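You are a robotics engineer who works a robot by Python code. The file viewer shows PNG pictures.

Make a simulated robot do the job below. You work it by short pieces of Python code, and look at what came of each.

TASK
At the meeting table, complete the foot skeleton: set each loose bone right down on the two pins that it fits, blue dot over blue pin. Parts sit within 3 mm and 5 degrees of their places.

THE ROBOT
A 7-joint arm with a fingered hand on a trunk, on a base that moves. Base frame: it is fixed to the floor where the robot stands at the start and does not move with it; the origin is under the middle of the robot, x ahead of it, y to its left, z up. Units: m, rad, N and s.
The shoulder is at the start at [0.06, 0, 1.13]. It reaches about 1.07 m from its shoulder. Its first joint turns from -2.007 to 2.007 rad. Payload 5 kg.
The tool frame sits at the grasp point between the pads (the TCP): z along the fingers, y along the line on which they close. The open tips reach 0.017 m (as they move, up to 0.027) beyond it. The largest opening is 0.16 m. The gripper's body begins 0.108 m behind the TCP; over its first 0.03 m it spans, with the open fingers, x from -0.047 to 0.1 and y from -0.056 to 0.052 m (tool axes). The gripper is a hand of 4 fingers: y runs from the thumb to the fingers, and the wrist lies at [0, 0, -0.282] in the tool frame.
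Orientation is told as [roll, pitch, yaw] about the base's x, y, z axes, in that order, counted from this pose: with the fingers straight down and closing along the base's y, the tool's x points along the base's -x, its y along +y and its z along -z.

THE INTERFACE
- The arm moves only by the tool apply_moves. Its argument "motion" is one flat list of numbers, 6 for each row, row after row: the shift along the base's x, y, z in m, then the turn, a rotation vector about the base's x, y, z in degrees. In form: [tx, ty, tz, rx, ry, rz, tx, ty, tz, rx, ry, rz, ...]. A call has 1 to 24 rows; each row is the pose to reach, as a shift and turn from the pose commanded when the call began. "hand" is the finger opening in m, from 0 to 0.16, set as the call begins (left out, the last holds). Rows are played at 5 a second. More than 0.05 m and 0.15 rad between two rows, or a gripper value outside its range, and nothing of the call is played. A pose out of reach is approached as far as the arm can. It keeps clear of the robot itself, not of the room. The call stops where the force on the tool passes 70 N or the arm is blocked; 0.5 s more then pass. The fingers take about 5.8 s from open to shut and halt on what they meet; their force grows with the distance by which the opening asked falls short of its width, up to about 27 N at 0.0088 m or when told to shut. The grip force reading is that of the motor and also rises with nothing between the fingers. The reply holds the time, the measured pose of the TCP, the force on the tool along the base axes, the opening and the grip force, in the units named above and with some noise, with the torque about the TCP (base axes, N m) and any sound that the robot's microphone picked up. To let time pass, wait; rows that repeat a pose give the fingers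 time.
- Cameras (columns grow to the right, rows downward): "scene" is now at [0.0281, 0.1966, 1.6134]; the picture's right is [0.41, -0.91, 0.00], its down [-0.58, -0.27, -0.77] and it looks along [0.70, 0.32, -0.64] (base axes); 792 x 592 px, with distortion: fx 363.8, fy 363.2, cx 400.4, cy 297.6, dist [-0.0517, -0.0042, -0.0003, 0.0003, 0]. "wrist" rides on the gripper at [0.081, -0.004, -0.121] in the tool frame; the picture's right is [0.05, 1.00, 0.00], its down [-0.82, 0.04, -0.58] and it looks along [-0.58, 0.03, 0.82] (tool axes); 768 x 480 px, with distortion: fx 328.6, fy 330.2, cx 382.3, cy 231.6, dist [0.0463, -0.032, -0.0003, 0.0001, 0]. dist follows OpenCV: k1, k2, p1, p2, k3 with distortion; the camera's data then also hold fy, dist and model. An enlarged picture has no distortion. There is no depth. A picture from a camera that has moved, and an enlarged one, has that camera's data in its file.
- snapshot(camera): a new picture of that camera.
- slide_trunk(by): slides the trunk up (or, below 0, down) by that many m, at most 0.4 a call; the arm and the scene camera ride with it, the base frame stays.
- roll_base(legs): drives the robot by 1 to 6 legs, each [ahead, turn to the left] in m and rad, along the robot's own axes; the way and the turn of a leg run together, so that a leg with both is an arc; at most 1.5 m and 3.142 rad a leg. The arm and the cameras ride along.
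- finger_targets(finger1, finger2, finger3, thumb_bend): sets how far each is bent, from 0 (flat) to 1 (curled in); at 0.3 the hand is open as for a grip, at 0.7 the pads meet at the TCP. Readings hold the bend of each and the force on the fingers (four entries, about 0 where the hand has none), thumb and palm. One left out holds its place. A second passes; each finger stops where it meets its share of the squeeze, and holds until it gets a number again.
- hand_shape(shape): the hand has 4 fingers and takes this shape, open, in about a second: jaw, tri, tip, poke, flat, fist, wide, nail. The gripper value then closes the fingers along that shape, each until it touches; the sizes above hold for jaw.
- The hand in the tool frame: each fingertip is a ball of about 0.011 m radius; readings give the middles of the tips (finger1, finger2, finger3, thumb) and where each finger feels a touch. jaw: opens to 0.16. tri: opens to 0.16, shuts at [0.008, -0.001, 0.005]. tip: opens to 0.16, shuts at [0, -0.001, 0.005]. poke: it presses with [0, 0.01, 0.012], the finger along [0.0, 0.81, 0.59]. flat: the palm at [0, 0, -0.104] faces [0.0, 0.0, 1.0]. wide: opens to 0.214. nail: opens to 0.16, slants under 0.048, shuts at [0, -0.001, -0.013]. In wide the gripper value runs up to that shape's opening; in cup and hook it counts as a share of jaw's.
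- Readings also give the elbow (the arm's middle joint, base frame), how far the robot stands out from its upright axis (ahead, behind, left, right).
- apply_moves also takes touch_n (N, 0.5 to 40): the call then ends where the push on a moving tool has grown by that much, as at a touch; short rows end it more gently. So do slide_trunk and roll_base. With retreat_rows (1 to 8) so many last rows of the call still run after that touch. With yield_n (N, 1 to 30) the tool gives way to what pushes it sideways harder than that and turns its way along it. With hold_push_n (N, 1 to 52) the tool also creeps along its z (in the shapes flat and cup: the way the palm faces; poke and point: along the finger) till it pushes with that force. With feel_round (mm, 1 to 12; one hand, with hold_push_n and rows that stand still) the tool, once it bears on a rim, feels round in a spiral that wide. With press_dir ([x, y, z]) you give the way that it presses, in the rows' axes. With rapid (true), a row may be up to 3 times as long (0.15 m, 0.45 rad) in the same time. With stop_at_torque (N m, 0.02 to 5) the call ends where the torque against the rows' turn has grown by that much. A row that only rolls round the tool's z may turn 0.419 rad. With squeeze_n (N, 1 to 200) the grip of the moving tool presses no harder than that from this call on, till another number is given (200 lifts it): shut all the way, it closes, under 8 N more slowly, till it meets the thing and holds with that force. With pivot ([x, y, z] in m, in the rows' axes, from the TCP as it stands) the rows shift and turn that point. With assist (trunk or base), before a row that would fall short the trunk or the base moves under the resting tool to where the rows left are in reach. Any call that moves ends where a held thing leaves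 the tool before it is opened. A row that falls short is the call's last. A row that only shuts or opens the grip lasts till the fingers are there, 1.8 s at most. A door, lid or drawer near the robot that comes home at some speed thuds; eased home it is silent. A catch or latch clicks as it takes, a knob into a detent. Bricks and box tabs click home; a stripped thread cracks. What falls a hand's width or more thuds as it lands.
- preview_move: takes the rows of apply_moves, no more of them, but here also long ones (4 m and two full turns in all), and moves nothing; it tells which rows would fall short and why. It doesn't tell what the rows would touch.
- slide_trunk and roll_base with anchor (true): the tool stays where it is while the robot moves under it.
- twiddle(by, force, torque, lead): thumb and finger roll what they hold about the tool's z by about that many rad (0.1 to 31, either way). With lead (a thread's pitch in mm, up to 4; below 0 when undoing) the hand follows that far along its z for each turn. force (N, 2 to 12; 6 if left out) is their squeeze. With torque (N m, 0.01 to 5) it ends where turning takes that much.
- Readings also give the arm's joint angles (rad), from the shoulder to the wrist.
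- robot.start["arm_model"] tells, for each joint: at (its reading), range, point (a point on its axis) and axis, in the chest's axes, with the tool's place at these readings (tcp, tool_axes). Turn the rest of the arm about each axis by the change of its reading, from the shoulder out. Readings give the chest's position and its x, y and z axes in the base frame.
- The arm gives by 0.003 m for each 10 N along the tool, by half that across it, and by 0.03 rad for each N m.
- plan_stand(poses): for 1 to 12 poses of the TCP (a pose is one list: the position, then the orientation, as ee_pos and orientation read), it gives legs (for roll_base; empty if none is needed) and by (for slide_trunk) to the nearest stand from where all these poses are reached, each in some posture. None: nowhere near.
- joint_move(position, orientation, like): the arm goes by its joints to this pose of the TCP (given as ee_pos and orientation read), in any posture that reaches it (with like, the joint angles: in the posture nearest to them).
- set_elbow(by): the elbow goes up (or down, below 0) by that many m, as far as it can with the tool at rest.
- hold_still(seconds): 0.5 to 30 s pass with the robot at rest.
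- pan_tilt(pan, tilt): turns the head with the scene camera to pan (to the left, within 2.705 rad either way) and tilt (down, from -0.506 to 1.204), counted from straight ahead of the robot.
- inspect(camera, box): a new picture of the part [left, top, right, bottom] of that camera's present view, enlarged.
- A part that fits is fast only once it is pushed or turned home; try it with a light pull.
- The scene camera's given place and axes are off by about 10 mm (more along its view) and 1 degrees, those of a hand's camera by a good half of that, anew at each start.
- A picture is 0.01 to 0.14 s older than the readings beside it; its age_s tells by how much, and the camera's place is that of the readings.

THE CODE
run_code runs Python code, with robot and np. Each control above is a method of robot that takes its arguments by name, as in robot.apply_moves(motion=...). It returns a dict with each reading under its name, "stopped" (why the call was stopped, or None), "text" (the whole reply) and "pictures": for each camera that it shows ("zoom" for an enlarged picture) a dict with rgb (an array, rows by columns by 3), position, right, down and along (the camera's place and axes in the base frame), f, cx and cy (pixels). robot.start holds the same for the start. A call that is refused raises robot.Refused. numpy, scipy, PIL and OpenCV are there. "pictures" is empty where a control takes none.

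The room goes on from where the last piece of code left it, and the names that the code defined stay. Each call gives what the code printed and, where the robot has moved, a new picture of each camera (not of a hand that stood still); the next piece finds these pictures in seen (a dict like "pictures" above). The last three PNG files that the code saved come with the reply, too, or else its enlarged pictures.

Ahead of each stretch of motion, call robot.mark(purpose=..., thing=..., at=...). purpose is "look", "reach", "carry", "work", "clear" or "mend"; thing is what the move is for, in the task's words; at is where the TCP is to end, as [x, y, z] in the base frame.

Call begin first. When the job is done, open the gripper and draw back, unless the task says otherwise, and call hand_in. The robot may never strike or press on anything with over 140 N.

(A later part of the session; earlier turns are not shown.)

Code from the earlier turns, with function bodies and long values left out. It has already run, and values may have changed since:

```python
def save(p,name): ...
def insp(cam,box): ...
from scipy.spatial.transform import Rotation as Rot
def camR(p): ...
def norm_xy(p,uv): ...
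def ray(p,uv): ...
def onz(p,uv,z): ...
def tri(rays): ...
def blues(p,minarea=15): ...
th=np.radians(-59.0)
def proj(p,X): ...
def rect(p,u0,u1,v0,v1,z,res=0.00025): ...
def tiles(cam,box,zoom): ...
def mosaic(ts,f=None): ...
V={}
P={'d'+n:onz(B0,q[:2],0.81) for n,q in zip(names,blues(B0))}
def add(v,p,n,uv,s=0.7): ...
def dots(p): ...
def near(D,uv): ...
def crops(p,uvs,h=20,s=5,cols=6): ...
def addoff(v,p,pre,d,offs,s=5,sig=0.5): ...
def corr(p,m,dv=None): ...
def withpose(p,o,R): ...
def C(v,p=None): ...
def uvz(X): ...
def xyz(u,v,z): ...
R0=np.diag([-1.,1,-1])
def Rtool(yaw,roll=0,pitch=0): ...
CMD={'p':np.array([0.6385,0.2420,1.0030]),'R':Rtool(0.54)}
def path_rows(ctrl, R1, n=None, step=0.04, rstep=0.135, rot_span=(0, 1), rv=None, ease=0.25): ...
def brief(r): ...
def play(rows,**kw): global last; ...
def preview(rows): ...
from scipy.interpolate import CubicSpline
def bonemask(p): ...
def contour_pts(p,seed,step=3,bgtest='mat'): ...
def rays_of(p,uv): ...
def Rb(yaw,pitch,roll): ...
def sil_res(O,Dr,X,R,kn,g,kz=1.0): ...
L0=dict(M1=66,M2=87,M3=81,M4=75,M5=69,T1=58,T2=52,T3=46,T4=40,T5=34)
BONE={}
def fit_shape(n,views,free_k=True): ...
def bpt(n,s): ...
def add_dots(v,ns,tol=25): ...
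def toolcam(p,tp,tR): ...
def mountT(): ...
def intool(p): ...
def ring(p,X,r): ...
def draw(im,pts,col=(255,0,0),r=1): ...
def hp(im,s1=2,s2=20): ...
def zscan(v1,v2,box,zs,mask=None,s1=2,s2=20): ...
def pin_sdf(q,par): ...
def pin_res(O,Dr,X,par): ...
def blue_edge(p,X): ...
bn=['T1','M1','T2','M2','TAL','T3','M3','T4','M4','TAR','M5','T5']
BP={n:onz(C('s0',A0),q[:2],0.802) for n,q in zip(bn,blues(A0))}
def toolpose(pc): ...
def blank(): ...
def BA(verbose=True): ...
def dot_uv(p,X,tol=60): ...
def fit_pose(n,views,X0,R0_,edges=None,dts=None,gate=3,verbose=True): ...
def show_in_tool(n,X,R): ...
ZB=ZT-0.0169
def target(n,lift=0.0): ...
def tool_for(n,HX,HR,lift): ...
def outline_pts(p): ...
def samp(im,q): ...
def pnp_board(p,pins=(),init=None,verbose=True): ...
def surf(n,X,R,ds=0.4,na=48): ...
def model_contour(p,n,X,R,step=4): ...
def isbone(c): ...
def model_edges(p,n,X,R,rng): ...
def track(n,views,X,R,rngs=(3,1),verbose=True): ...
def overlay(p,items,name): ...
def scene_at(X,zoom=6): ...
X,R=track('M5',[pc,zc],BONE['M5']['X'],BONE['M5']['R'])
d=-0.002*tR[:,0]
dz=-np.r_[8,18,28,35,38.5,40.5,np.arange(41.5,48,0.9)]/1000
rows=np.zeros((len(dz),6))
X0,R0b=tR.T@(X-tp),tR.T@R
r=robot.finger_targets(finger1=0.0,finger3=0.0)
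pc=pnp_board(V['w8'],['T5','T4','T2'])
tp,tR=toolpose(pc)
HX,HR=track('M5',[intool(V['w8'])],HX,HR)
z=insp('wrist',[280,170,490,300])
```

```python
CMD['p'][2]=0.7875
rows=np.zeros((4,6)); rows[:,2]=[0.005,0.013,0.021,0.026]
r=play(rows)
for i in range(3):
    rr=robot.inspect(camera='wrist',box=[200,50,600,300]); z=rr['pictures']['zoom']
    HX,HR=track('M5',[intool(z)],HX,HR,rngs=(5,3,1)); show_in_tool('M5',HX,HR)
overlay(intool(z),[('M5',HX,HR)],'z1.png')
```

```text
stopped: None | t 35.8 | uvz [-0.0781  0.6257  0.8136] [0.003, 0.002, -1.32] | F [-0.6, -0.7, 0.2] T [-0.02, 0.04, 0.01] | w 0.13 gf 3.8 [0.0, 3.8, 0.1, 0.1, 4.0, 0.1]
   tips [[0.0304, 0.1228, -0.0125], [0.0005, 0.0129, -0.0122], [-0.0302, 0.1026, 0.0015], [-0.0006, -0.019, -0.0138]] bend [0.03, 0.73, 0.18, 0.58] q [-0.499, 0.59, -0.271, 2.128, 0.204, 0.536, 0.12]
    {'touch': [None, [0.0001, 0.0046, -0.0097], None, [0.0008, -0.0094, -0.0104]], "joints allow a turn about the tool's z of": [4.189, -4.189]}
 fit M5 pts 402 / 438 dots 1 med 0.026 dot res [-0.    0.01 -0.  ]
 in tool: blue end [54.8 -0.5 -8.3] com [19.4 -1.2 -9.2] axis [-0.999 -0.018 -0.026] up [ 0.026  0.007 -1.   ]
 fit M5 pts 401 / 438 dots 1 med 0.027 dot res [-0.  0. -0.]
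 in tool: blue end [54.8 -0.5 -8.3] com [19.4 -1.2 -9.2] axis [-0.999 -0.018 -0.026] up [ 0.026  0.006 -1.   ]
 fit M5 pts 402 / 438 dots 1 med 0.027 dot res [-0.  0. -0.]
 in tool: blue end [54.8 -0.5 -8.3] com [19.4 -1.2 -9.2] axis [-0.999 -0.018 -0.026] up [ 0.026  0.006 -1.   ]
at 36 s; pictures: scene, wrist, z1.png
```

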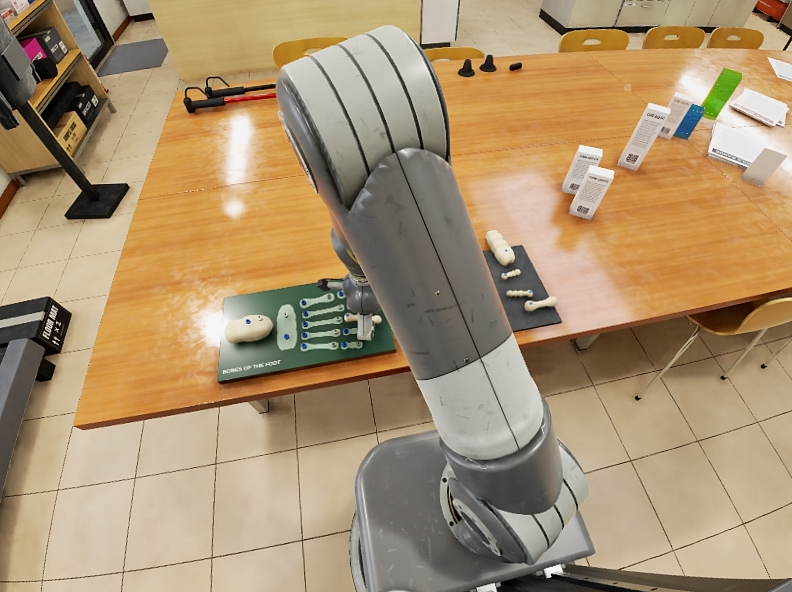

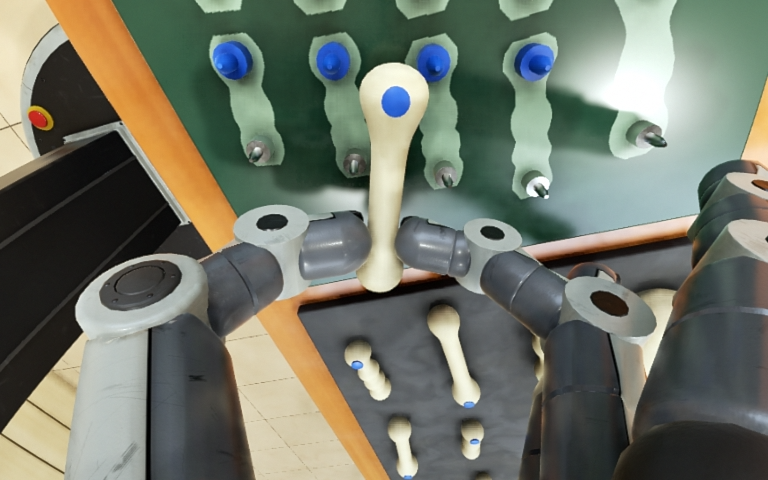

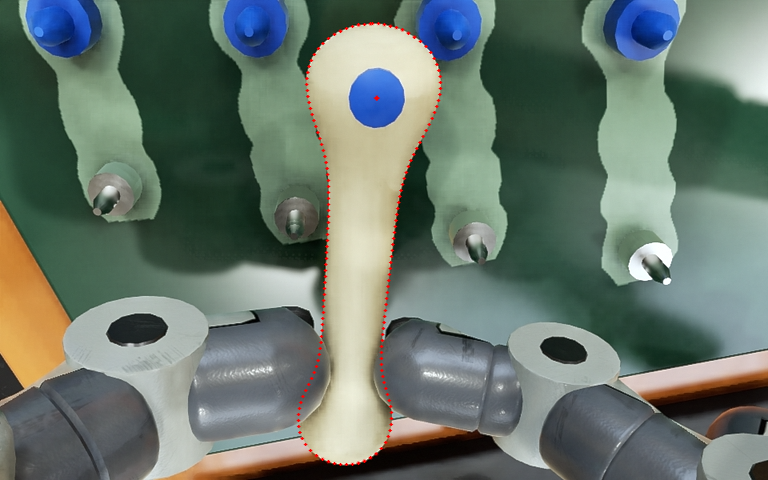

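```python
r=robot.finger_targets(finger3=0.0); brief(r)
def inhand(n,rngs=(4,2,1),name='z1.png'):
    global HX,HR,z
    z=insp('wrist',[200,70,600,320]); HX,HR=track(n,[intool(z)],HX,HR,rngs=rngs); show_in_tool(n,HX,HR)
    print(' at pinch',((HX-HR[:,0]*HX[0]/HR[0,0])*1000).round(2))
    if name: overlay(intool(z),[(n,HX,HR)],name)
inhand('M5')
```

```text
stopped: None | t 36.7 | uvz [-0.078   0.6258  0.8134] [0.003, 0.0, -1.32] | F [-0.2, -0.3, 0.4] T [-0.02, 0.01, 0.02] | w 0.1304 gf 4.1 [0.0, 3.8, 0.0, 0.0, 4.0, 0.0]
   tips [[0.0304, 0.1223, -0.0138], [0.0005, 0.0129, -0.0122], [-0.0295, 0.1051, 0.0011], [-0.0006, -0.019, -0.0138]] bend [0.03, 0.73, 0.17, 0.58] q [-0.499, 0.592, -0.271, 2.126, 0.204, 0.538, 0.12]
    {'mean force': [0.12, 0.32, 0.08], 'touch': [None, [0.0, 0.0048, -0.0093], None, [-0.0006, -0.0087, -0.01]]}
 fit M5 pts 350 / 386 dots 1 med 0.027 dot res [ 0.   -0.03  0.  ]
 in tool: blue end [54.8 -0.5 -8.3] com [19.4 -1.2 -9.2] axis [-0.999 -0.018 -0.026] up [ 0.026  0.005 -1.   ]
 at pinch [ 0.   -1.51 -9.73]
at 37 s; pictures: scene, wrist, z1.png
```

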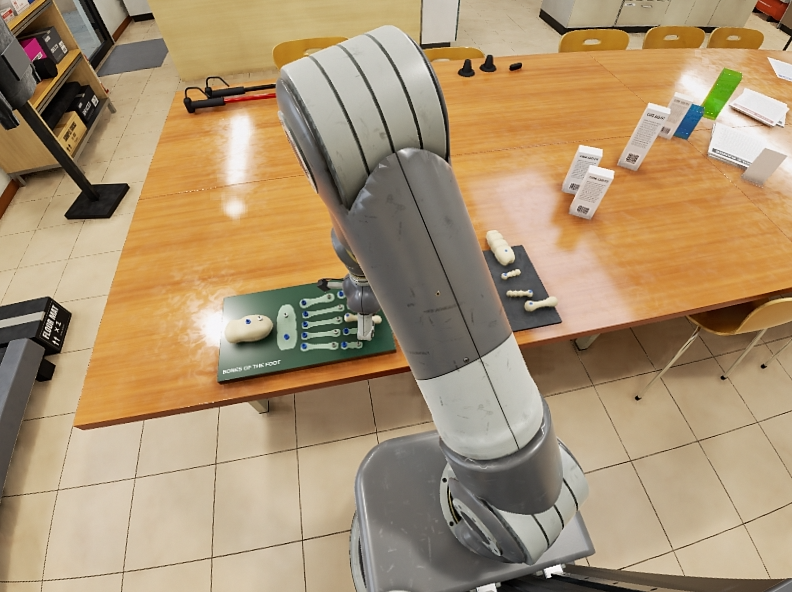

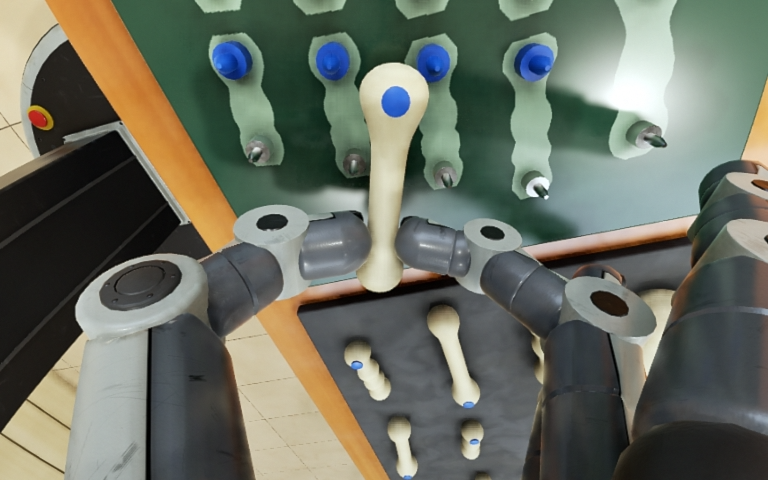

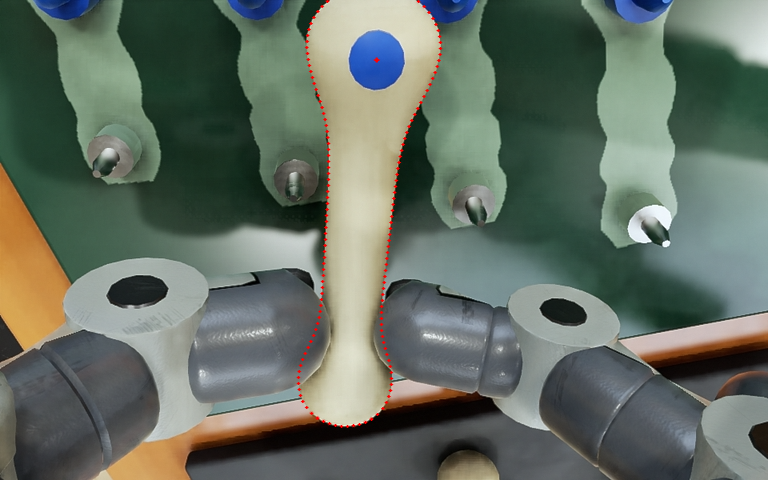

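```python
for n in BONE: BONE[n]['hb']=BONE[n]['hb']+0.0015 if n!='M1' else 0.0105
BONE['M5']['hb']=0.0079
print({n:round(BONE[n]['hb'],4) for n in BONE})
def clear_report(Tp,TR,pts={'f1':(0.030,0.123,-0.013),'f3':(-0.03,0.123,-0.013),'f3low':(-0.03,0.104,0.001)}):
    for k,q in pts.items():
        X=Tp+TR@np.array(q); ds=sorted((round(1000*np.linalg.norm((X-Y)[:2]),1),nm) for n in bn if n!='TAL' for nm,Y in (('b'+n,BP[n]),('s'+n,P['s'+n])))
        print(k,uvz(X),'above board %.1f'%((X[2]-ZB)*1000),[(float(a_),b_) for a_,b_ in ds[:2]])
Tp,TR=tool_for('M5',HX,HR,0); print(uvz(Tp),Rot.from_matrix(TR@R0).as_euler('xyz')); clear_report(Tp,TR); print(uvz(P['sM2']))
z=insp('wrist',[540,150,768,330]); save(z,'z1.png')
```

```text
{'M1': 0.0105, 'M2': np.float64(0.0082), 'M3': np.float64(0.0081), 'M4': np.float64(0.0079), 'M5': 0.0079, 'T1': np.float64(0.0097), 'T2': np.float64(0.0075), 'T3': np.float64(0.0076), 'T4': np.float64(0.0076), 'T5': np.float64(0.0072)}
[-0.192   0.5924  0.7964] [ 0.0055  0.0258 -1.1691]
f1 [-0.2043  0.7183  0.8109] above board 20.6 [(33.0, 'sM1'), (36.4, 'bM1')]
f3 [-0.1449  0.7099  0.8093] above board 19.1 [(17.8, 'sM2'), (24.3, 'bT1')]
f3low [-0.1479  0.6912  0.7952] above board 5.0 [(1.6, 'sM2'), (24.0, 'bT2')]
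[-0.1488  0.6925  0.8072]
at 37 s; pictures: z1.png
```

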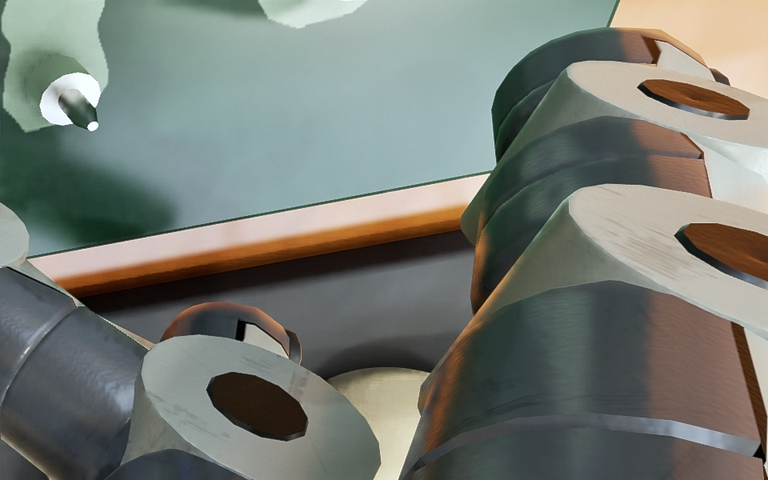

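```python
rows=np.zeros((3,6)); rows[:,2]=[-0.008,-0.017,-0.0215]
r=play(rows)
r=play([[0,0,0,0,0,0]]*3,hand=0.0,squeeze_n=1.8)
inhand('M5')
```

```text
stopped: None | t 37.6 | uvz [-0.078   0.6249  0.7915] [0.001, 0.0, -1.32] | F [-0.1, -0.5, 0.3] T [0.0, 0.02, -0.01] | w 0.1284 gf 3.8 [0.1, 3.8, 0.1, 0.2, 4.0, 0.0]
   tips [[0.0303, 0.1212, -0.0112], [0.0005, 0.0129, -0.0122], [-0.0295, 0.1051, 0.0011], [-0.0006, -0.019, -0.0138]] bend [0.04, 0.73, 0.17, 0.58] q [-0.476, 0.641, -0.243, 2.119, 0.237, 0.487, 0.115]
    {'touch': [None, [-0.0001, 0.0056, -0.0089], None, [0.0008, -0.0085, -0.0094]], "joints allow a turn about the tool's z of": [3.84, -4.189]}
stopped: None | t 38.7 | uvz [-0.0778  0.6248  0.7918] [0.003, 0.002, -1.32] | F [0.5, -0.1, -0.4] T [-0.02, 0.01, 0.01] | w 0.0083 gf 1.8 [0.2, 2.5, 0.0, 0.0, 2.6, 0.0]
   tips [[0.0302, 0.1186, -0.0104], [0.0005, 0.0129, -0.0122], [-0.0298, 0.1159, -0.008], [-0.0006, -0.019, -0.0138]] bend [0.07, 0.73, 0.09, 0.58] q [-0.475, 0.639, -0.243, 2.121, 0.237, 0.485, 0.117]
    {'mean force': [0.19, -0.19, -0.2], 'touch': [None, [-0.0006, 0.0044, -0.0098], None, [0.0002, -0.0097, -0.0094]], "joints allow a turn about the tool's z of": [3.84, -4.189]}
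 fit M5 pts 369 / 408 dots 1 med 0.020 dot res [ 0.    0.1  -0.01]
 in tool: blue end [54.8 -0.3 -7.8] com [19.4 -0.9 -8.9] axis [-0.999 -0.017 -0.031] up [ 0.031  0.025 -0.999]
 at pinch [ 0.  -1.2 -9.5]
at 39 s; pictures: scene, wrist, z1.png
```

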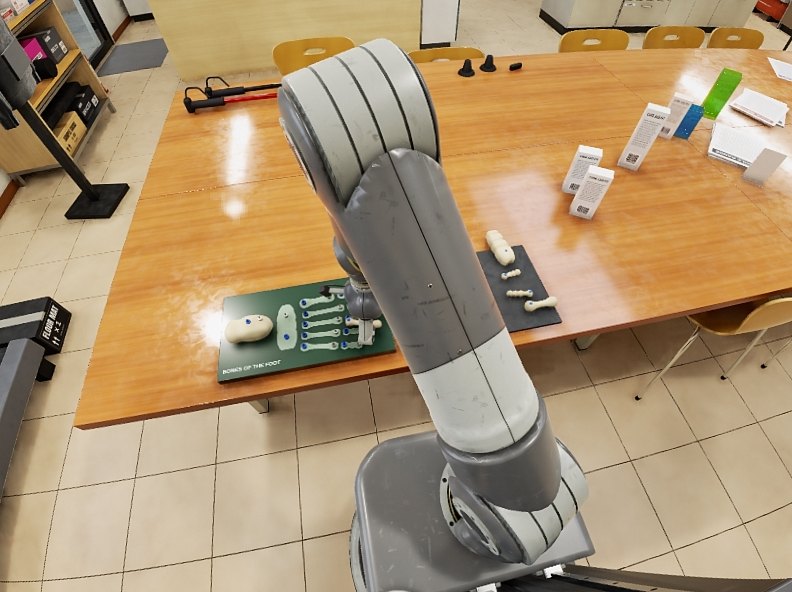

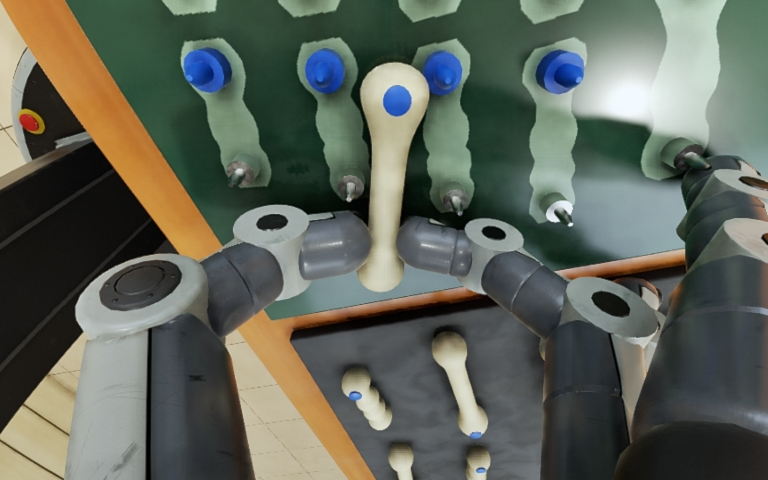

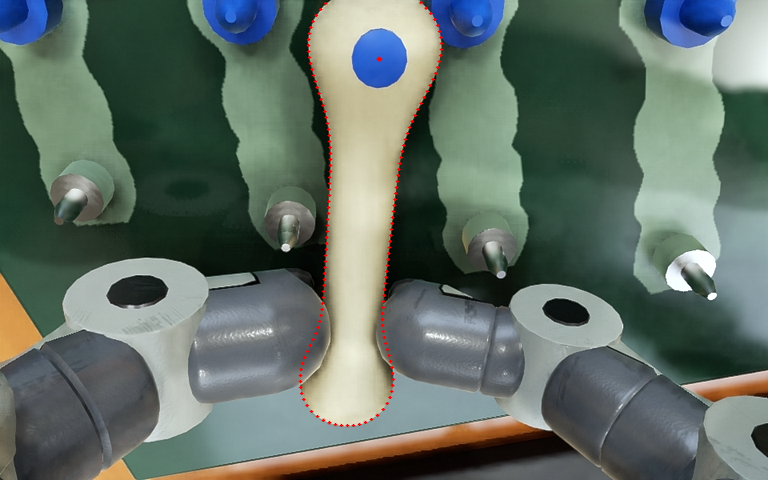

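```python
Tp,TR=tool_for('M5',HX,HR,0.015); p0=CMD['p'].copy()
rows=path_rows([p0+[0,0,0.04],[Tp[0],Tp[1],0.835],Tp],TR,n=12,ease=0.4,rot_span=(0.25,0.9))
robot.mark(purpose='carry',thing='loose bone (fifth metatarsal)',at=[float(Tp[0]),float(Tp[1]),float(Tp[2]-0.015)])
r=play(rows)
def locate(pins=(),box=[100,0,768,400]):
    global tp,tR,pc
    m=mosaic(tiles('wrist',box,3)); pc=pnp_board(m,pins); tp,tR=toolpose(pc)
    print(' tool',uvz(tp),Rot.from_matrix(tR@R0).as_euler('xyz'),'true-cmd',((tp-CMD['p'])*1000).round(1),Rot.from_matrix(tR@CMD['R'].T).as_rotvec())
def errs(n,X=None,R=None):
    if X is None: X,R=tp+tR@HX,tR@HR
    Xt,Rt=target(n); L=np.linalg.norm((P['s'+n]-BP[n])[:2]); hb=BONE[n]['hb']
    e1=Rt.T@(X+R@[0,0,-hb]-(Xt+Rt@[0,0,-hb])); e2=Rt.T@(X+R@[L,0,-hb]-(Xt+Rt@[L,0,-hb]))
    print(' hole err mm: blue',(e1*1000).round(2),'silver',(e2*1000).round(2),'rot deg',np.degrees(Rot.from_matrix(Rt.T@R).as_rotvec()).round(1)); return e1,e2
inhand('M5'); locate(['M4','M3','TAR']); errs('M5')
save(scene_at(tp),'z3.png')
```

```text
stopped: None | t 41.4 | uvz [-0.1918  0.592   0.8116] [0.024, 0.028, -1.169] | F [-0.2, -0.3, -1.0] T [-0.02, -0.01, -0.03] | w 0.0083 gf 1.7 [0.0, 2.6, 0.0, 0.0, 2.5, 0.0]
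   tips [[0.0298, 0.1161, -0.0087], [0.0005, 0.0129, -0.0122], [-0.0298, 0.1159, -0.008], [-0.0006, -0.019, -0.0138]] bend [0.1, 0.73, 0.09, 0.58] q [-0.709, 0.597, -0.218, 2.115, 0.19, 0.492, 0.257]
    {'touch': [None, [0.0001, 0.0051, -0.0087], None, [-0.0002, -0.0079, -0.009]], "joints allow a turn about the tool's z of": [3.84, -4.189]}
 fit M5 pts 320 / 406 dots 1 med 0.031 dot res [ 0.    0.09 -0.01]
 in tool: blue end [54.8 -0.3 -7.9] com [19.5 -0.9 -9. ] axis [-0.999 -0.017 -0.03 ] up [ 0.03   0.026 -0.999]
 at pinch [ 0.   -1.2  -9.56]
 pnp: edges 367 pins ['M4', 'M3'] med 0.086 dx [ 0.02 -0.41  0.27] dr [ 0.0024  0.0003 -0.001 ]
 tool [-0.1928  0.5924  0.8102] [ 0.0229  0.0275 -1.1691] true-cmd [-0.2  0.6 -1.5] [-0.0041  0.0009  0.0012]
 hole err mm: blue [-0.75 -0.05 13.48] silver [-0.75  0.05 13.63] rot deg [-0.2 -0.1  0.1]
at 41 s; pictures: scene, wrist, z1.png, z3.png
```

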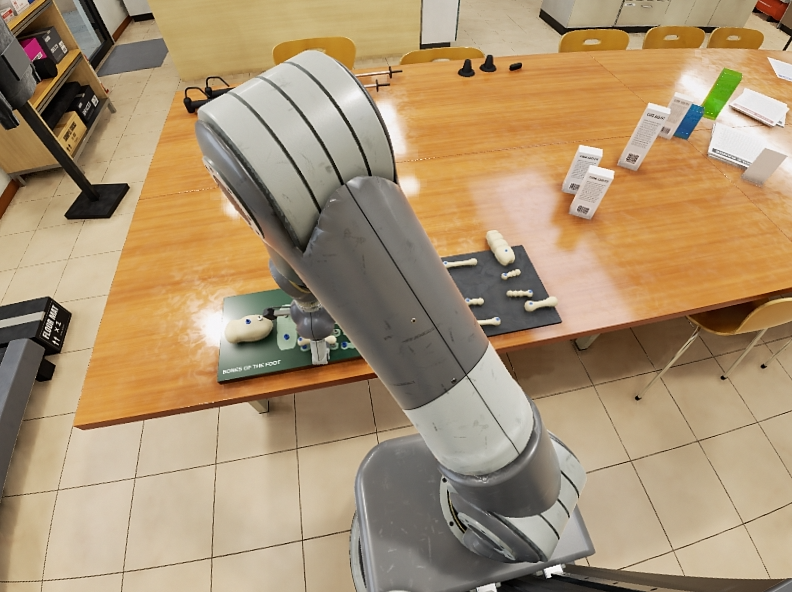

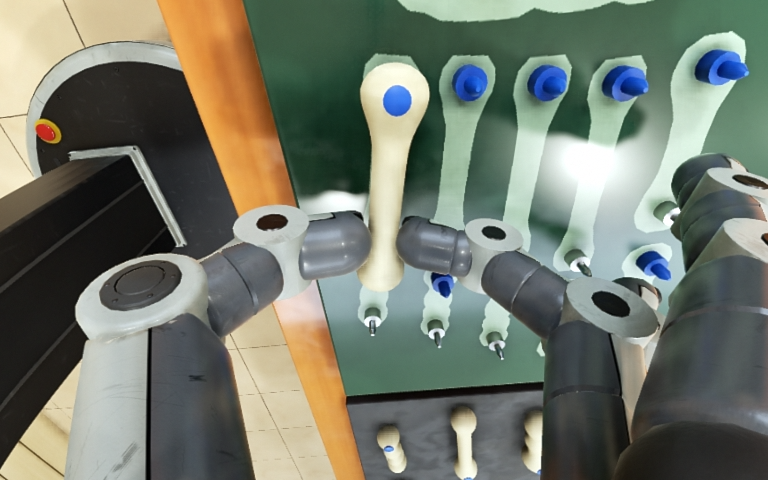

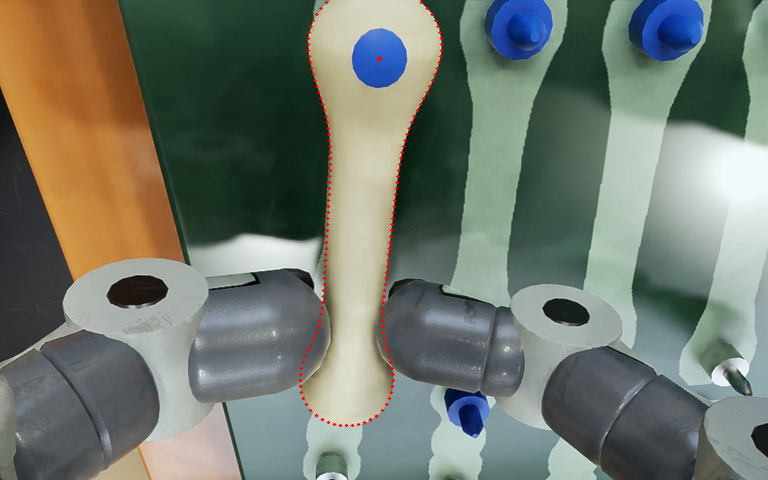

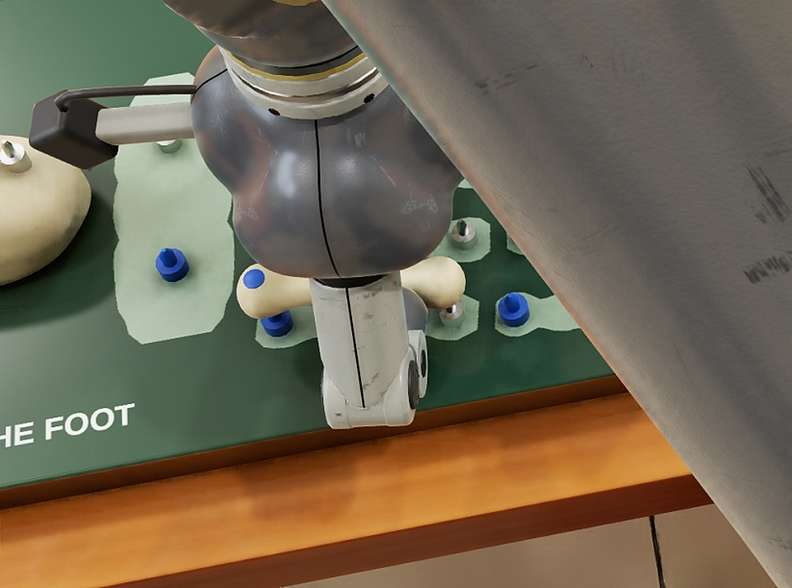

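```python
print(seen['scene']['position'],V['s1']['position'])
zs_=scene_at(tp); sp=pnp_board(zs_,['TAR','T5'],init=(zs_['position'],camR(zs_)))
zw=withpose(z,pc['position'],camR(pc))
X,R=track('M5',[zw,sp],tp+tR@HX,tR@HR,rngs=(2,1)); errs('M5',X,R)
X,R=track('M5',[zw,zs_],tp+tR@HX,tR@HR,rngs=(2,1)); errs('M5',X,R)
overlay(zs_,[('M5',tp+tR@HX,tR@HR)],'z3.png')
```

```text
[0.0786 0.1677 1.5911] [0.0787 0.1674 1.5909]
 pnp: edges 118 pins ['TAR', 'T5'] med 0.077 dx [-0.64  0.72 -0.88] dr [-0.0001 -0.0009 -0.0004]
 fit M5 pts 510 / 688 dots 2 med 0.047 dot res [-0.06  0.01 -0.01  0.04 -0.03  0.  ]
 hole err mm: blue [-0.87 -0.08 13.52] silver [-0.87  0.02 13.83] rot deg [-0.4 -0.2  0.1]
 fit M5 pts 506 / 683 dots 2 med 0.042 dot res [ 0.03  0.09 -0.01  0.02 -0.05 -0.01]
 hole err mm: blue [-0.69 -0.08 13.3 ] silver [-0.69  0.04 13.67] rot deg [-0.6 -0.3  0.1]
at 41 s; pictures: z3.png
```

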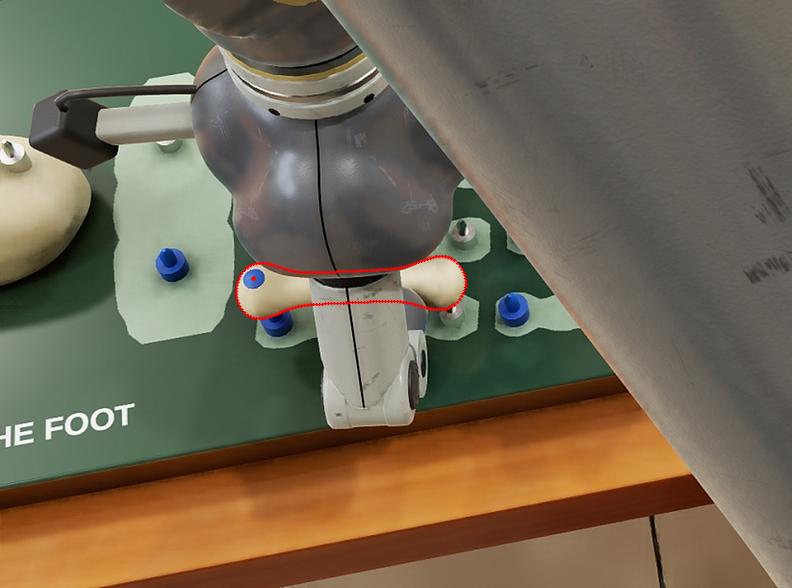

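```python
def seat_rows(n,to=0.0,step=0.0015,X=None,R=None):
    if X is None: X,R=tp+tR@HX,tR@HR
    Xt,Rt=target(n,to); dR=Rt@R.T; d=Xt+dR@(tp-X)-tp; rv=np.degrees(Rot.from_matrix(dR).as_rotvec())
    k=max(3,int(np.ceil(abs(d[2])/step))); t=np.arange(1,k+1)/k; a_=np.minimum(1,np.arange(1,k+1)/2)
    return np.c_[a_*d[0],a_*d[1],t*d[2],a_[:,None]*rv]
off=tp-CMD['p']
r=play(seat_rows('M5',-0.0005),touch_n=3)
inhand('M5'); locate(['M4','M3']); errs('M5')
if r['stopped']: CMD['p'][2]=tp[2]-off[2]
save(scene_at(tp),'z3.png')
```

```text
stopped: None | t 43.9 | uvz [-0.1903  0.5925  0.798 ] [0.028, 0.032, -1.171] | F [0.9, -0.1, 0.2] T [-0.01, 0.02, 0.03] | w 0.0085 gf 2.2 [0.1, 2.4, 0.2, 0.0, 2.3, 0.1]
   tips [[0.0298, 0.1161, -0.0087], [0.0002, 0.0141, -0.012], [-0.0298, 0.1159, -0.008], [-0.0006, -0.019, -0.0138]] bend [0.1, 0.73, 0.09, 0.58] q [-0.689, 0.621, -0.197, 2.121, 0.218, 0.445, 0.253]
    {'touch': [None, [-0.0006, 0.0051, -0.0093], None, [0.0003, -0.0091, -0.0091]], "joints allow a turn about the tool's z of": [3.84, -4.363]}
 fit M5 pts 360 / 410 dots 1 med 0.025 dot res [ 0.    0.08 -0.01]
 in tool: blue end [54.8 -0.2 -7.7] com [19.4 -0.8 -8.9] axis [-0.999 -0.018 -0.033] up [ 0.033  0.026 -0.999]
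 at pinch [ 0.   -1.15 -9.54]
 pnp: edges 343 pins ['M4', 'M3'] med 0.086 dx [0.53 1.64 1.4 ] dr [-0.0003 -0.0015 -0.0005]
 tool [-0.1917  0.592   0.7968] [ 0.0293  0.0325 -1.1698] true-cmd [-0.4  0.3 -0.8] [-0.0002 -0.0008  0.0016]
 hole err mm: blue [ 0.35 -0.19  0.15] silver [ 0.35 -0.24  0.16] rot deg [ 0.2 -0.  -0. ]
at 44 s; pictures: scene, wrist, z1.png, z3.png
```

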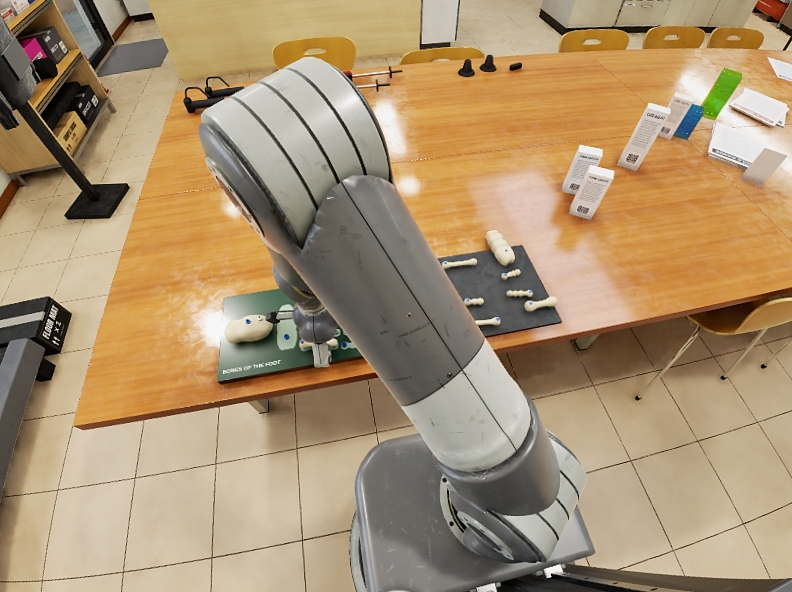

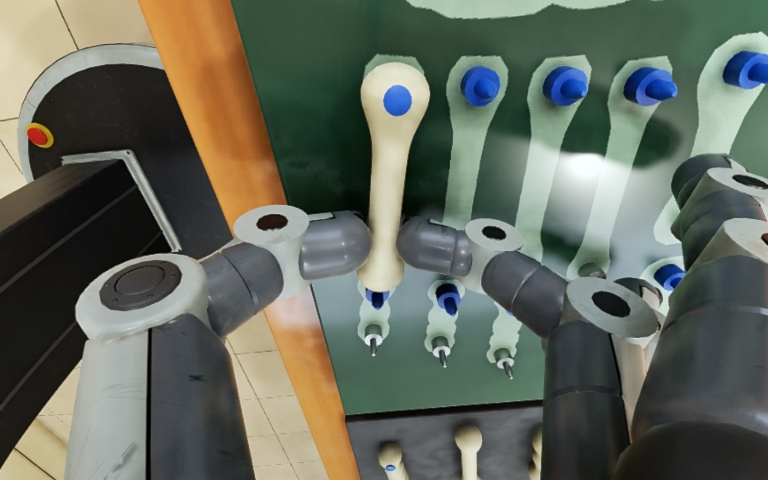

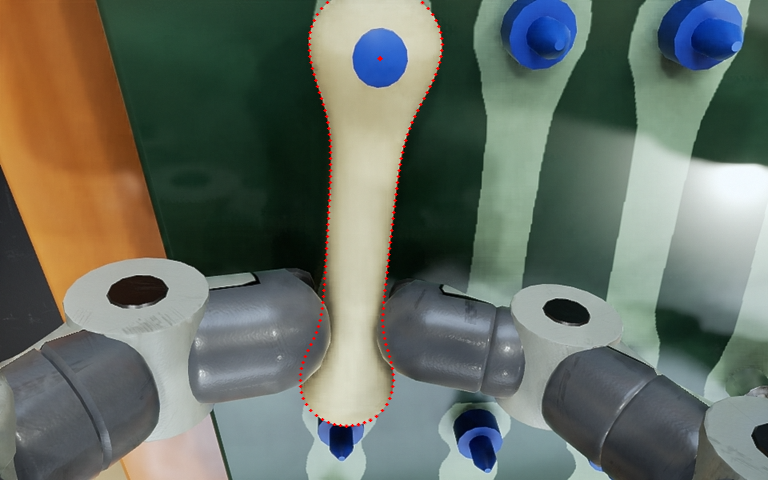

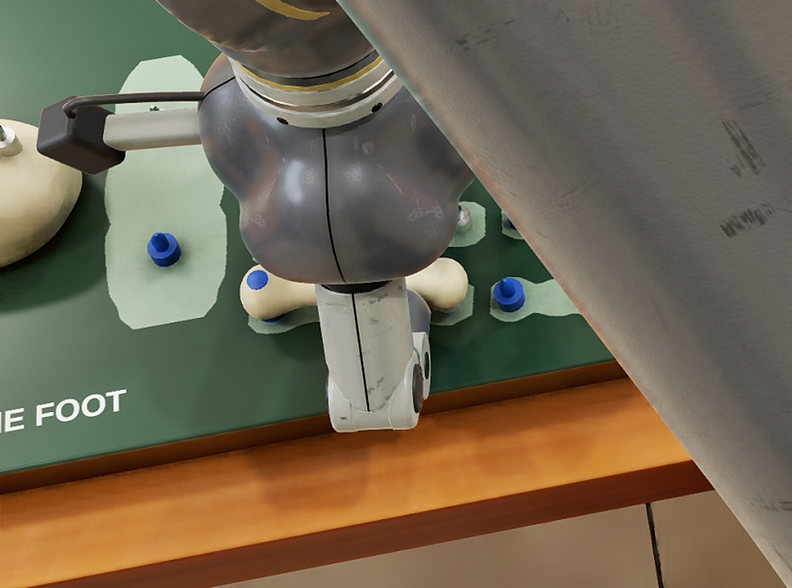

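```python
robot.mark(purpose='work',thing='fifth metatarsal on its pins',at=[float(x) for x in tp-[0,0,0.001]])
off=tp-CMD['p']
rows=np.zeros((5,6)); rows[:,2]=-0.0006*np.arange(1,6)
r=play(rows,touch_n=2.5)
inhand('M5'); locate(['M4','M3']); errs('M5')
if r['stopped']: CMD['p'][2]=tp[2]-off[2]
```

```text
!! stopped; planned end [-0.1913  0.5922  0.7946]
stopped: stopped in row 5: the force on the tool changed by as much as was asked; the commanded pose now lies on the row's line, as far along as the tool got | t 45.5 | uvz [-0.191   0.5935  0.7951] [0.03, 0.032, -1.171] | F [0.2, -0.4, 1.0] T [-0.01, -0.04, -0.03] | w 0.0087 gf 1.9 [0.0, 2.8, 0.4, 0.0, 2.9, 0.1]
   tips [[0.0298, 0.1161, -0.0087], [0.0, 0.0128, -0.0122], [-0.0293, 0.1176, -0.0094], [-0.0006, -0.019, -0.0138]] bend [0.1, 0.73, 0.09, 0.58] q [-0.688, 0.627, -0.195, 2.119, 0.22, 0.442, 0.253]
    {'touch': [None, [-0.0003, 0.0053, -0.0089], [-0.0286, 0.1058, -0.0084], [0.0008, -0.0083, -0.0098]], "joints allow a turn about the tool's z of": [3.84, -4.363], 'stopped in row 5': "the force on the tool changed by as much as was asked; the commanded pose now lies on the row's line, as far along as the tool got"}
 fit M5 pts 361 / 410 dots 1 med 0.032 dot res [ 0.    0.1  -0.01]
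 in tool: blue end [54.8 -0.3 -8.3] com [19.4 -0.9 -9.3] axis [-0.999 -0.016 -0.029] up [ 0.028  0.033 -0.999]
 at pinch [ 0.   -1.18 -9.89]
 pnp: edges 342 pins ['M4', 'M3'] med 0.083 dx [-0.72  0.17  0.38] dr [ 0.0006 -0.0002 -0.0001]
 tool [-0.192   0.5924  0.7952] [ 0.0295  0.0328 -1.1704] true-cmd [-0.1  0.7  0.6] [ 0.0001 -0.0009  0.001 ]
 hole err mm: blue [ 0.03  0.04 -0.89] silver [ 0.03  0.06 -1.21] rot deg [-0.2  0.3  0. ]
at 46 s; pictures: scene, wrist, z1.png
```

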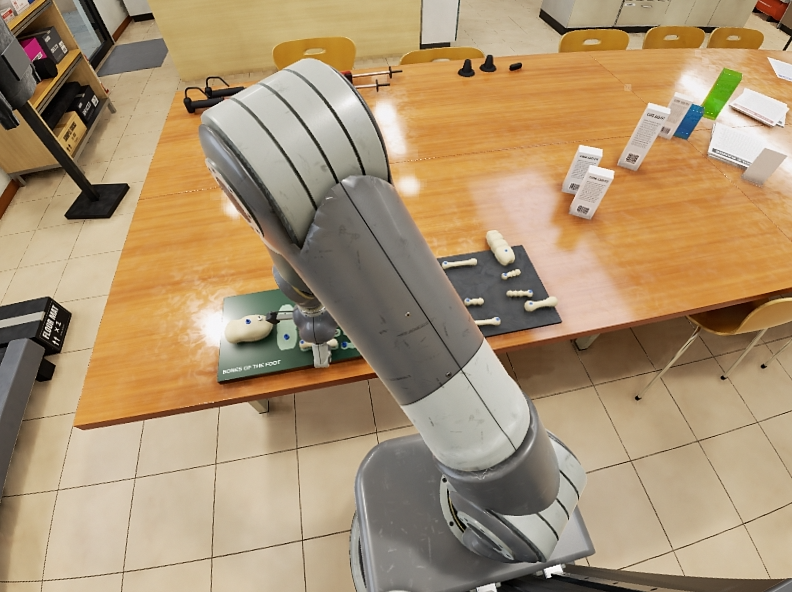

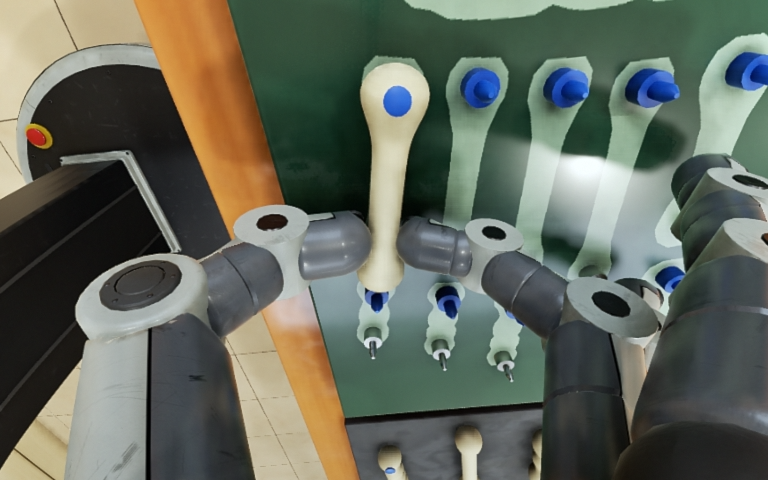

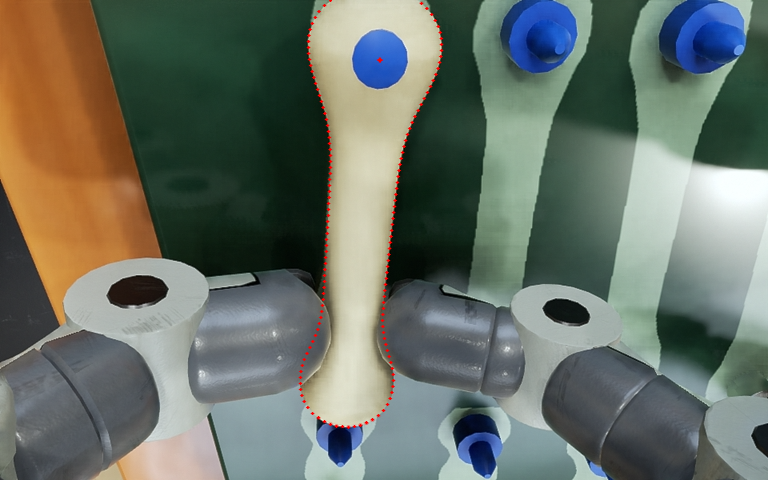

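```python
for n in BONE: BONE[n]['hb']-=0.0008
ZM=0.7799
def target(n,lift=0.0):
    d=P['s'+n]-BP[n]; R=Rb(np.arctan2(d[1],d[0]),0,0)
    return BP[n]+[0,0,0.0078+BONE[n]['hb']+lift],R
BONE['M5']['X'],BONE['M5']['R']=tp+tR@HX,tR@HR
w6=intool(V['w6']); 
def f2m(uv,p): 
    n_=norm_xy(seen['wrist'],uv)[0]; return n_*p['f']+[p['cx'],p['cy']]
for uv,xx in [((637,313),0.013),((123,293),0.015),((517,236),0.0125),((254,221),0.0145)]:
    o,d=ray(w6,f2m(uv,w6)); print(uv,o+d*(xx-o[0])/d[0])
for uv in [(80,312),(851,187),(933,565),(41,729)]: print('board corner',uvz(onz(C('s1'),uv,ZB)))
print('mat near',uvz(onz(C('s1'),(997,573),ZM)))
def hand_spheres(w,grip):
    # nail shape, tool frame as calibrated (mm)
    f=w/2+10.3+(0.5 if grip else 0); t=-(w/2+13.3)-(1 if grip else 0); zo=-1.2; S={}
    def cap(a_,b_,r0,r1): k=np.linspace(0,1,12)[:,None]; return np.c_[np.array(a_)*(1-k)+np.array(b_)*k+[0,0,zo],r0*(1-k)+r1*k]
    S['finger']=np.vstack([cap((0,f,-12.3),(0,f+24,-22.9),11,11.5),cap((0,f+24,-22.9),(0,f+42,-55),12,12)])
    S['thumb']=np.vstack([cap((0,t,-13.8),(0,t-21.5,-23.4),13,13.5),cap((0,t-21.5,-23.4),(0,t-42,-53),14,14)])
    y,z_=(116,-8.3) if grip else (123,-13.3)
    S['spare']=np.vstack([cap((x,y,z_),(x,y-17,z_-25),11,11.5) for x in(-30,30)])
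    return {k:v/1000 for k,v in S.items()}
def blob_pts(c,half,yaw):
    g=np.stack(np.meshgrid(*[np.linspace(-1,1,25)]*3),-1).reshape(-1,3); g=g[(abs(g)**3).sum(1)<=1]; return (g*half)@Rb(yaw,0,0).T+c
EXTRA={'TAL':blob_pts(xyz(0.064,0.772,0.797),[0.034,0.022,0.02],th),'TAR':blob_pts(xyz(0.325,0.806,0.793),[0.024,0.066,0.017],th),'M1':blob_pts(xyz(0.361,0.600,0.790),[0.046,0.013,0.013],th+0.05)}
def obstacles(skip,placed,gone=()):
    ob={}
    for n in BONE:
        if n==skip or n in('TAL','TAR'): continue
        if n in placed: ob[n]=surf(n,*target(n),ds=1.5,na=24).reshape(-1,3)
        elif n!='M1': ob[n]=surf(n,BONE[n]['X'],BONE[n]['R'],ds=1.5,na=24).reshape(-1,3)
    for n in EXTRA:
        if n!=skip and n not in placed: ob[n]=EXTRA[n]
    a_=np.linspace(0,2*np.pi,12,endpoint=False)
    for n in bn:
        if n!='TAL' and n not in placed and n!=skip:
            for nm,c,rs in(('b',BP[n],(6,3,1)),('s',P['s'+n],(5,2,.8))): ob[nm+n]=np.vstack([np.c_[c[0]+r_*np.cos(a_)/1000,c[1]+r_*np.sin(a_)/1000,np.full(12,ZB+h_)] for r_,h_ in zip(rs,(.008,.0132,.017))])
    return ob
def clearance(Tp,TR,w,grip,ob):
    out={}
    for k,S in hand_spheres(w,grip).items():
        c=S[:,:3]@TR.T+Tp; best=(99,'')
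        for n,Q in ob.items():
            dd=(np.linalg.norm(c[:,None]-Q[None],axis=2)-S[:,3:]).min()*1000
            if dd<best[0]: best=(round(float(dd),1),n)
        out[k]=best
    return out
def grasp_pose(n,X,R,side,roll,s=None):
    s=BONE[n]['com'] if s is None else s; yaw=np.arctan2(R[1,0],R[0,0]); rel=(yaw-th+np.pi/2)%np.pi-np.pi/2
    TR=Rtool(th+rel-(np.pi if side=='B' else 0),np.radians(roll)); G=X+R[:,0]*s/1000
    zin=-0.0032-BONE[n]['hb']+0.019*np.sin(np.radians(abs(roll)))
    return G-TR@np.array([0,-0.001,zin]),TR
def rad(n,s=None): return float(np.sqrt(CubicSpline(BONE[n]['kn'],BONE[n]['g'])(BONE[n]['com'] if s is None else s)))
def study(n,pick,place,roll,placed,s=None):
    ob=obstacles(n,placed); w=2*rad(n,s)
    print(n,'pick',pick,clearance(*grasp_pose(n,BONE[n]['X'],BONE[n]['R'],pick,roll,s),w+10,False,ob))
    print(n,'place',place,clearance(*grasp_pose(n,*target(n),place,roll,s),w-4.2,True,ob))
PLACED=['M5']
study('M4','A','B',3,PLACED); study('T5','B','B',3,PLACED+['M4']); study('M3','B','B',3,PLACED+['M4','T5']); study('M2','A','B',3,PLACED+['M4','T5','M3','TAL']); study('M2','B','A',0,PLACED+['M4','T5','M3'])
study('T4','B','B',3,['M1','M2','M3','M4','M5','T5','TAL']);study('T3','B','B',3,['M1','M2','M3','M4','M5','T5','T4','TAL']);study('T2','B','A',0,['M1','M2','M3','M4','M5','T5','T4','T3','TAL']);study('T1','B','A',0,['M1','M2','M3','M4','M5','T5','T4','T3','T2','TAL'])
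for n in ['T1','T2','T3','T4','T5']: print(n,'com %.1f'%BONE[n]['com'],[(s,round(rad(n,s),1)) for s in range(8,L0[n]-4,2)])
blank()
```

```text
(637, 313) [ 0.013   0.0667 -0.058 ]
(123, 293) [ 0.015  -0.0677 -0.0587]
(517, 236) [ 0.0125  0.0463 -0.023 ]
(254, 221) [ 0.0145 -0.0465 -0.0233]
board corner [-0.4488  0.7878  0.7903]
board corner [-0.0311  0.7874  0.7903]
board corner [-0.0316  0.5491  0.7903]
board corner [-0.4501  0.5508  0.7903]
mat near [-0.0008  0.5435  0.7799]
M4 pick A {'finger': (6.2, 'T5'), 'thumb': (66.6, 'T5'), 'spare': (32.9, 'T5')}
M4 place B {'finger': (-5.1, 'M5'), 'thumb': (21.9, 'bM3'), 'spare': (48.5, 'M5')}
T5 pick B {'finger': (65.0, 'M2'), 'thumb': (53.2, 'M3'), 'spare': (58.7, 'T3')}
T5 place B {'finger': (24.3, 'M5'), 'thumb': (2.3, 'bT4'), 'spare': (81.5, 'M5')}
M3 pick B {'finger': (76.5, 'T1'), 'thumb': (86.4, 'TAL'), 'spare': (28.9, 'M2')}
M3 place B {'finger': (-5.2, 'M4'), 'thumb': (22.7, 'bM2'), 'spare': (19.9, 'M5')}
M2 pick A {'finger': (1.9, 'T1'), 'thumb': (1.6, 'T3'), 'spare': (27.4, 'T1')}
M2 place B {'finger': (-5.2, 'M3'), 'thumb': (8.9, 'sM1'), 'spare': (-6.0, 'T5')}
M2 pick B {'finger': (3.5, 'T3'), 'thumb': (-1.4, 'T1'), 'spare': (29.4, 'T3')}
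M2 place A {'finger': (11.1, 'sM1'), 'thumb': (-8.8, 'M3'), 'spare': (52.9, 'sM1')}
T4 pick B {'finger': (5.8, 'T2'), 'thumb': (-13.0, 'TAR'), 'spare': (29.5, 'T2')}
T4 place B {'finger': (-4.2, 'T5'), 'thumb': (1.8, 'bT3'), 'spare': (47.8, 'T5')}
T3 pick B {'finger': (99, ''), 'thumb': (47.7, 'T1'), 'spare': (99, '')}
T3 place B {'finger': (-5.1, 'T4'), 'thumb': (3.2, 'bT2'), 'spare': (19.1, 'T5')}
T2 pick B {'finger': (99, ''), 'thumb': (31.2, 'TAR'), 'spare': (99, '')}
T2 place A {'finger': (6.6, 'sT1'), 'thumb': (-8.6, 'T3'), 'spare': (49.0, 'M1')}
T1 pick B {'finger': (99, ''), 'thumb': (99, ''), 'spare': (99, '')}
T1 place A {'finger': (37.4, 'M1'), 'thumb': (-5.4, 'T2'), 'spare': (76.6, 'M1')}
T1 com 28.5 [(8, 9.6), (10, 8.6), (12, 8.0), (14, 7.7), (16, 7.5), (18, 7.4), (20, 7.6), (22, 7.9), (24, 8.3), (26, 8.9), (28, 9.6), (30, 10.3), (32, 10.8), (34, 10.9), (36, 10.5), (38, 10.0), (40, 9.3), (42, 8.6), (44, 8.1), (46, 8.0), (48, 8.3), (50, 9.0), (52, 9.9)]
T2 com 26.0 [(8, 6.0), (10, 5.7), (12, 5.6), (14, 5.6), (16, 5.8), (18, 6.4), (20, 7.3), (22, 8.2), (24, 8.5), (26, 7.8), (28, 6.7), (30, 6.0), (32, 6.3), (34, 7.2), (36, 8.0), (38, 8.3), (40, 7.9), (42, 7.0), (44, 6.2), (46, 6.2)]
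T3 com 22.9 [(8, 5.8), (10, 5.6), (12, 5.6), (14, 6.0), (16, 6.7), (18, 7.6), (20, 8.2), (22, 8.1), (24, 7.2), (26, 6.4), (28, 6.4), (30, 7.2), (32, 8.1), (34, 8.3), (36, 7.7), (38, 6.8), (40, 6.4)]
T4 com 19.4 [(8, 5.5), (10, 5.7), (12, 6.0), (14, 6.7), (16, 7.8), (18, 8.4), (20, 7.9), (22, 6.9), (24, 6.5), (26, 7.0), (28, 8.0), (30, 8.3), (32, 6.9), (34, 5.1)]
T5 com 16.8 [(8, 6.6), (10, 6.1), (12, 6.2), (14, 6.8), (16, 7.6), (18, 8.2), (20, 8.4), (22, 8.1), (24, 7.4), (26, 6.9), (28, 7.0)]
at 46 s; pictures: n.png
```

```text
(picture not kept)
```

```python
def fl(x): return [round(float(v),4) for v in x]
NAME=dict(M1='first metatarsal',M2='second metatarsal',M3='third metatarsal',M4='fourth metatarsal',M5='fifth metatarsal',T1='big toe',T2='second toe',T3='third toe',T4='fourth toe',T5='little toe',TAL='talus',TAR='midfoot bones')
def release(n,w=0.022,up=0.02,wait=2,side=None):
    robot.mark(purpose='clear',thing='bone on its pins (%s)'%NAME[n],at=fl(CMD['p']+[0,0,up]))
    zs=[0]*wait+[0.2*up,0.6*up,up]; rows=np.zeros((len(zs),6)); rows[:,2]=zs
    return play(rows,hand=w)
def reach(n,side,roll,s=None,hover=0.018,top=0.865,rv=None,w=None,nrows=None,dry=False):
    global GP,GR
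    GP,GR=grasp_pose(n,BONE[n]['X'],BONE[n]['R'],side,roll,s); p0=CMD['p']
    if rv is not None: rv=longrv(GR,rv)
    rows=path_rows([[p0[0],p0[1],top-0.01],[(p0[0]+GP[0])/2,(p0[1]+GP[1])/2,top],[GP[0],GP[1],top-0.015],GP+[0,0,hover]],GR,ease=0.3,rot_span=(0.05,0.93) if rv is None else (0,1),rv=rv,n=nrows)
    if dry: return rows
    robot.mark(purpose='reach',thing='loose bone (%s)'%NAME[n],at=fl(GP))
    return play(rows,**({} if w is None else {'hand':w}))
def longrv(R1,sign):
    rv=Rot.from_matrix(R1@CMD['R'].T).as_rotvec()
    if rv[2]*sign<0: a_=np.linalg.norm(rv); rv=rv/a_*(a_-2*np.pi)
    return rv
def see_bone(n):
    global HX,HR
    HX,HR=CMD['R'].T@(BONE[n]['X']-CMD['p']),CMD['R'].T@BONE[n]['R']; show_in_tool(n,HX,HR); inhand(n)
release('M5'); r=reach('M4','A',3); see_bone('M4')
```

```text
stopped: None | t 47.8 | uvz [-0.1892  0.5914  0.8153] [0.028, 0.033, -1.171] | F [-0.2, -1.6, -0.8] T [-0.02, 0.0, -0.03] | w 0.0212 gf 0.1 [0.0, 0.0, 0.0, 0.0, 0.1, 0.1]
   tips [[0.0305, 0.1254, -0.0152], [-0.0001, 0.0212, -0.0112], [-0.0301, 0.1237, -0.013], [-0.0002, -0.0245, -0.0142]] bend [0.02, 0.7, 0.02, 0.55] q [-0.705, 0.581, -0.218, 2.126, 0.19, 0.489, 0.257]
    {"joints allow a turn about the tool's z of": [3.84, -4.189]}
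stopped: None | t 51.5 | uvz [0.194  0.5799 0.795 ] [0.051, -0.003, -1.135] | F [0.5, -0.7, 0.1] T [-0.02, -0.01, 0.03] | w 0.0212 gf 0.0 [0.0, 0.0, 0.1, 0.0, 0.0, 0.0]
   tips [[0.0305, 0.1254, -0.0152], [-0.0001, 0.0212, -0.0112], [-0.0301, 0.1237, -0.013], [-0.0002, -0.0245, -0.0142]] bend [0.02, 0.7, 0.02, 0.55] q [0.26, 0.567, -0.147, 2.253, 0.239, 0.337, -0.67]
    {"joints allow a turn about the tool's z of": [4.712, -3.491]}
 in tool: blue end [-37.7  -1.9   8.6] com [-0.  -1.9  8.7] axis [ 1.    -0.     0.002] up [ 0.002  0.054 -0.999]
 fit M4 pts 398 / 398 dots 1 med 0.035 dot res [-0.   -0.05  0.  ]
 in tool: blue end [-37.2  -1.2   7.6] com [ 0.5 -1.1  7.4] axis [ 1.     0.002 -0.005] up [-0.005  0.051 -0.999]
 at pinch [ 0.   -1.08  7.42]
at 52 s; pictures: scene, wrist, z1.png
```

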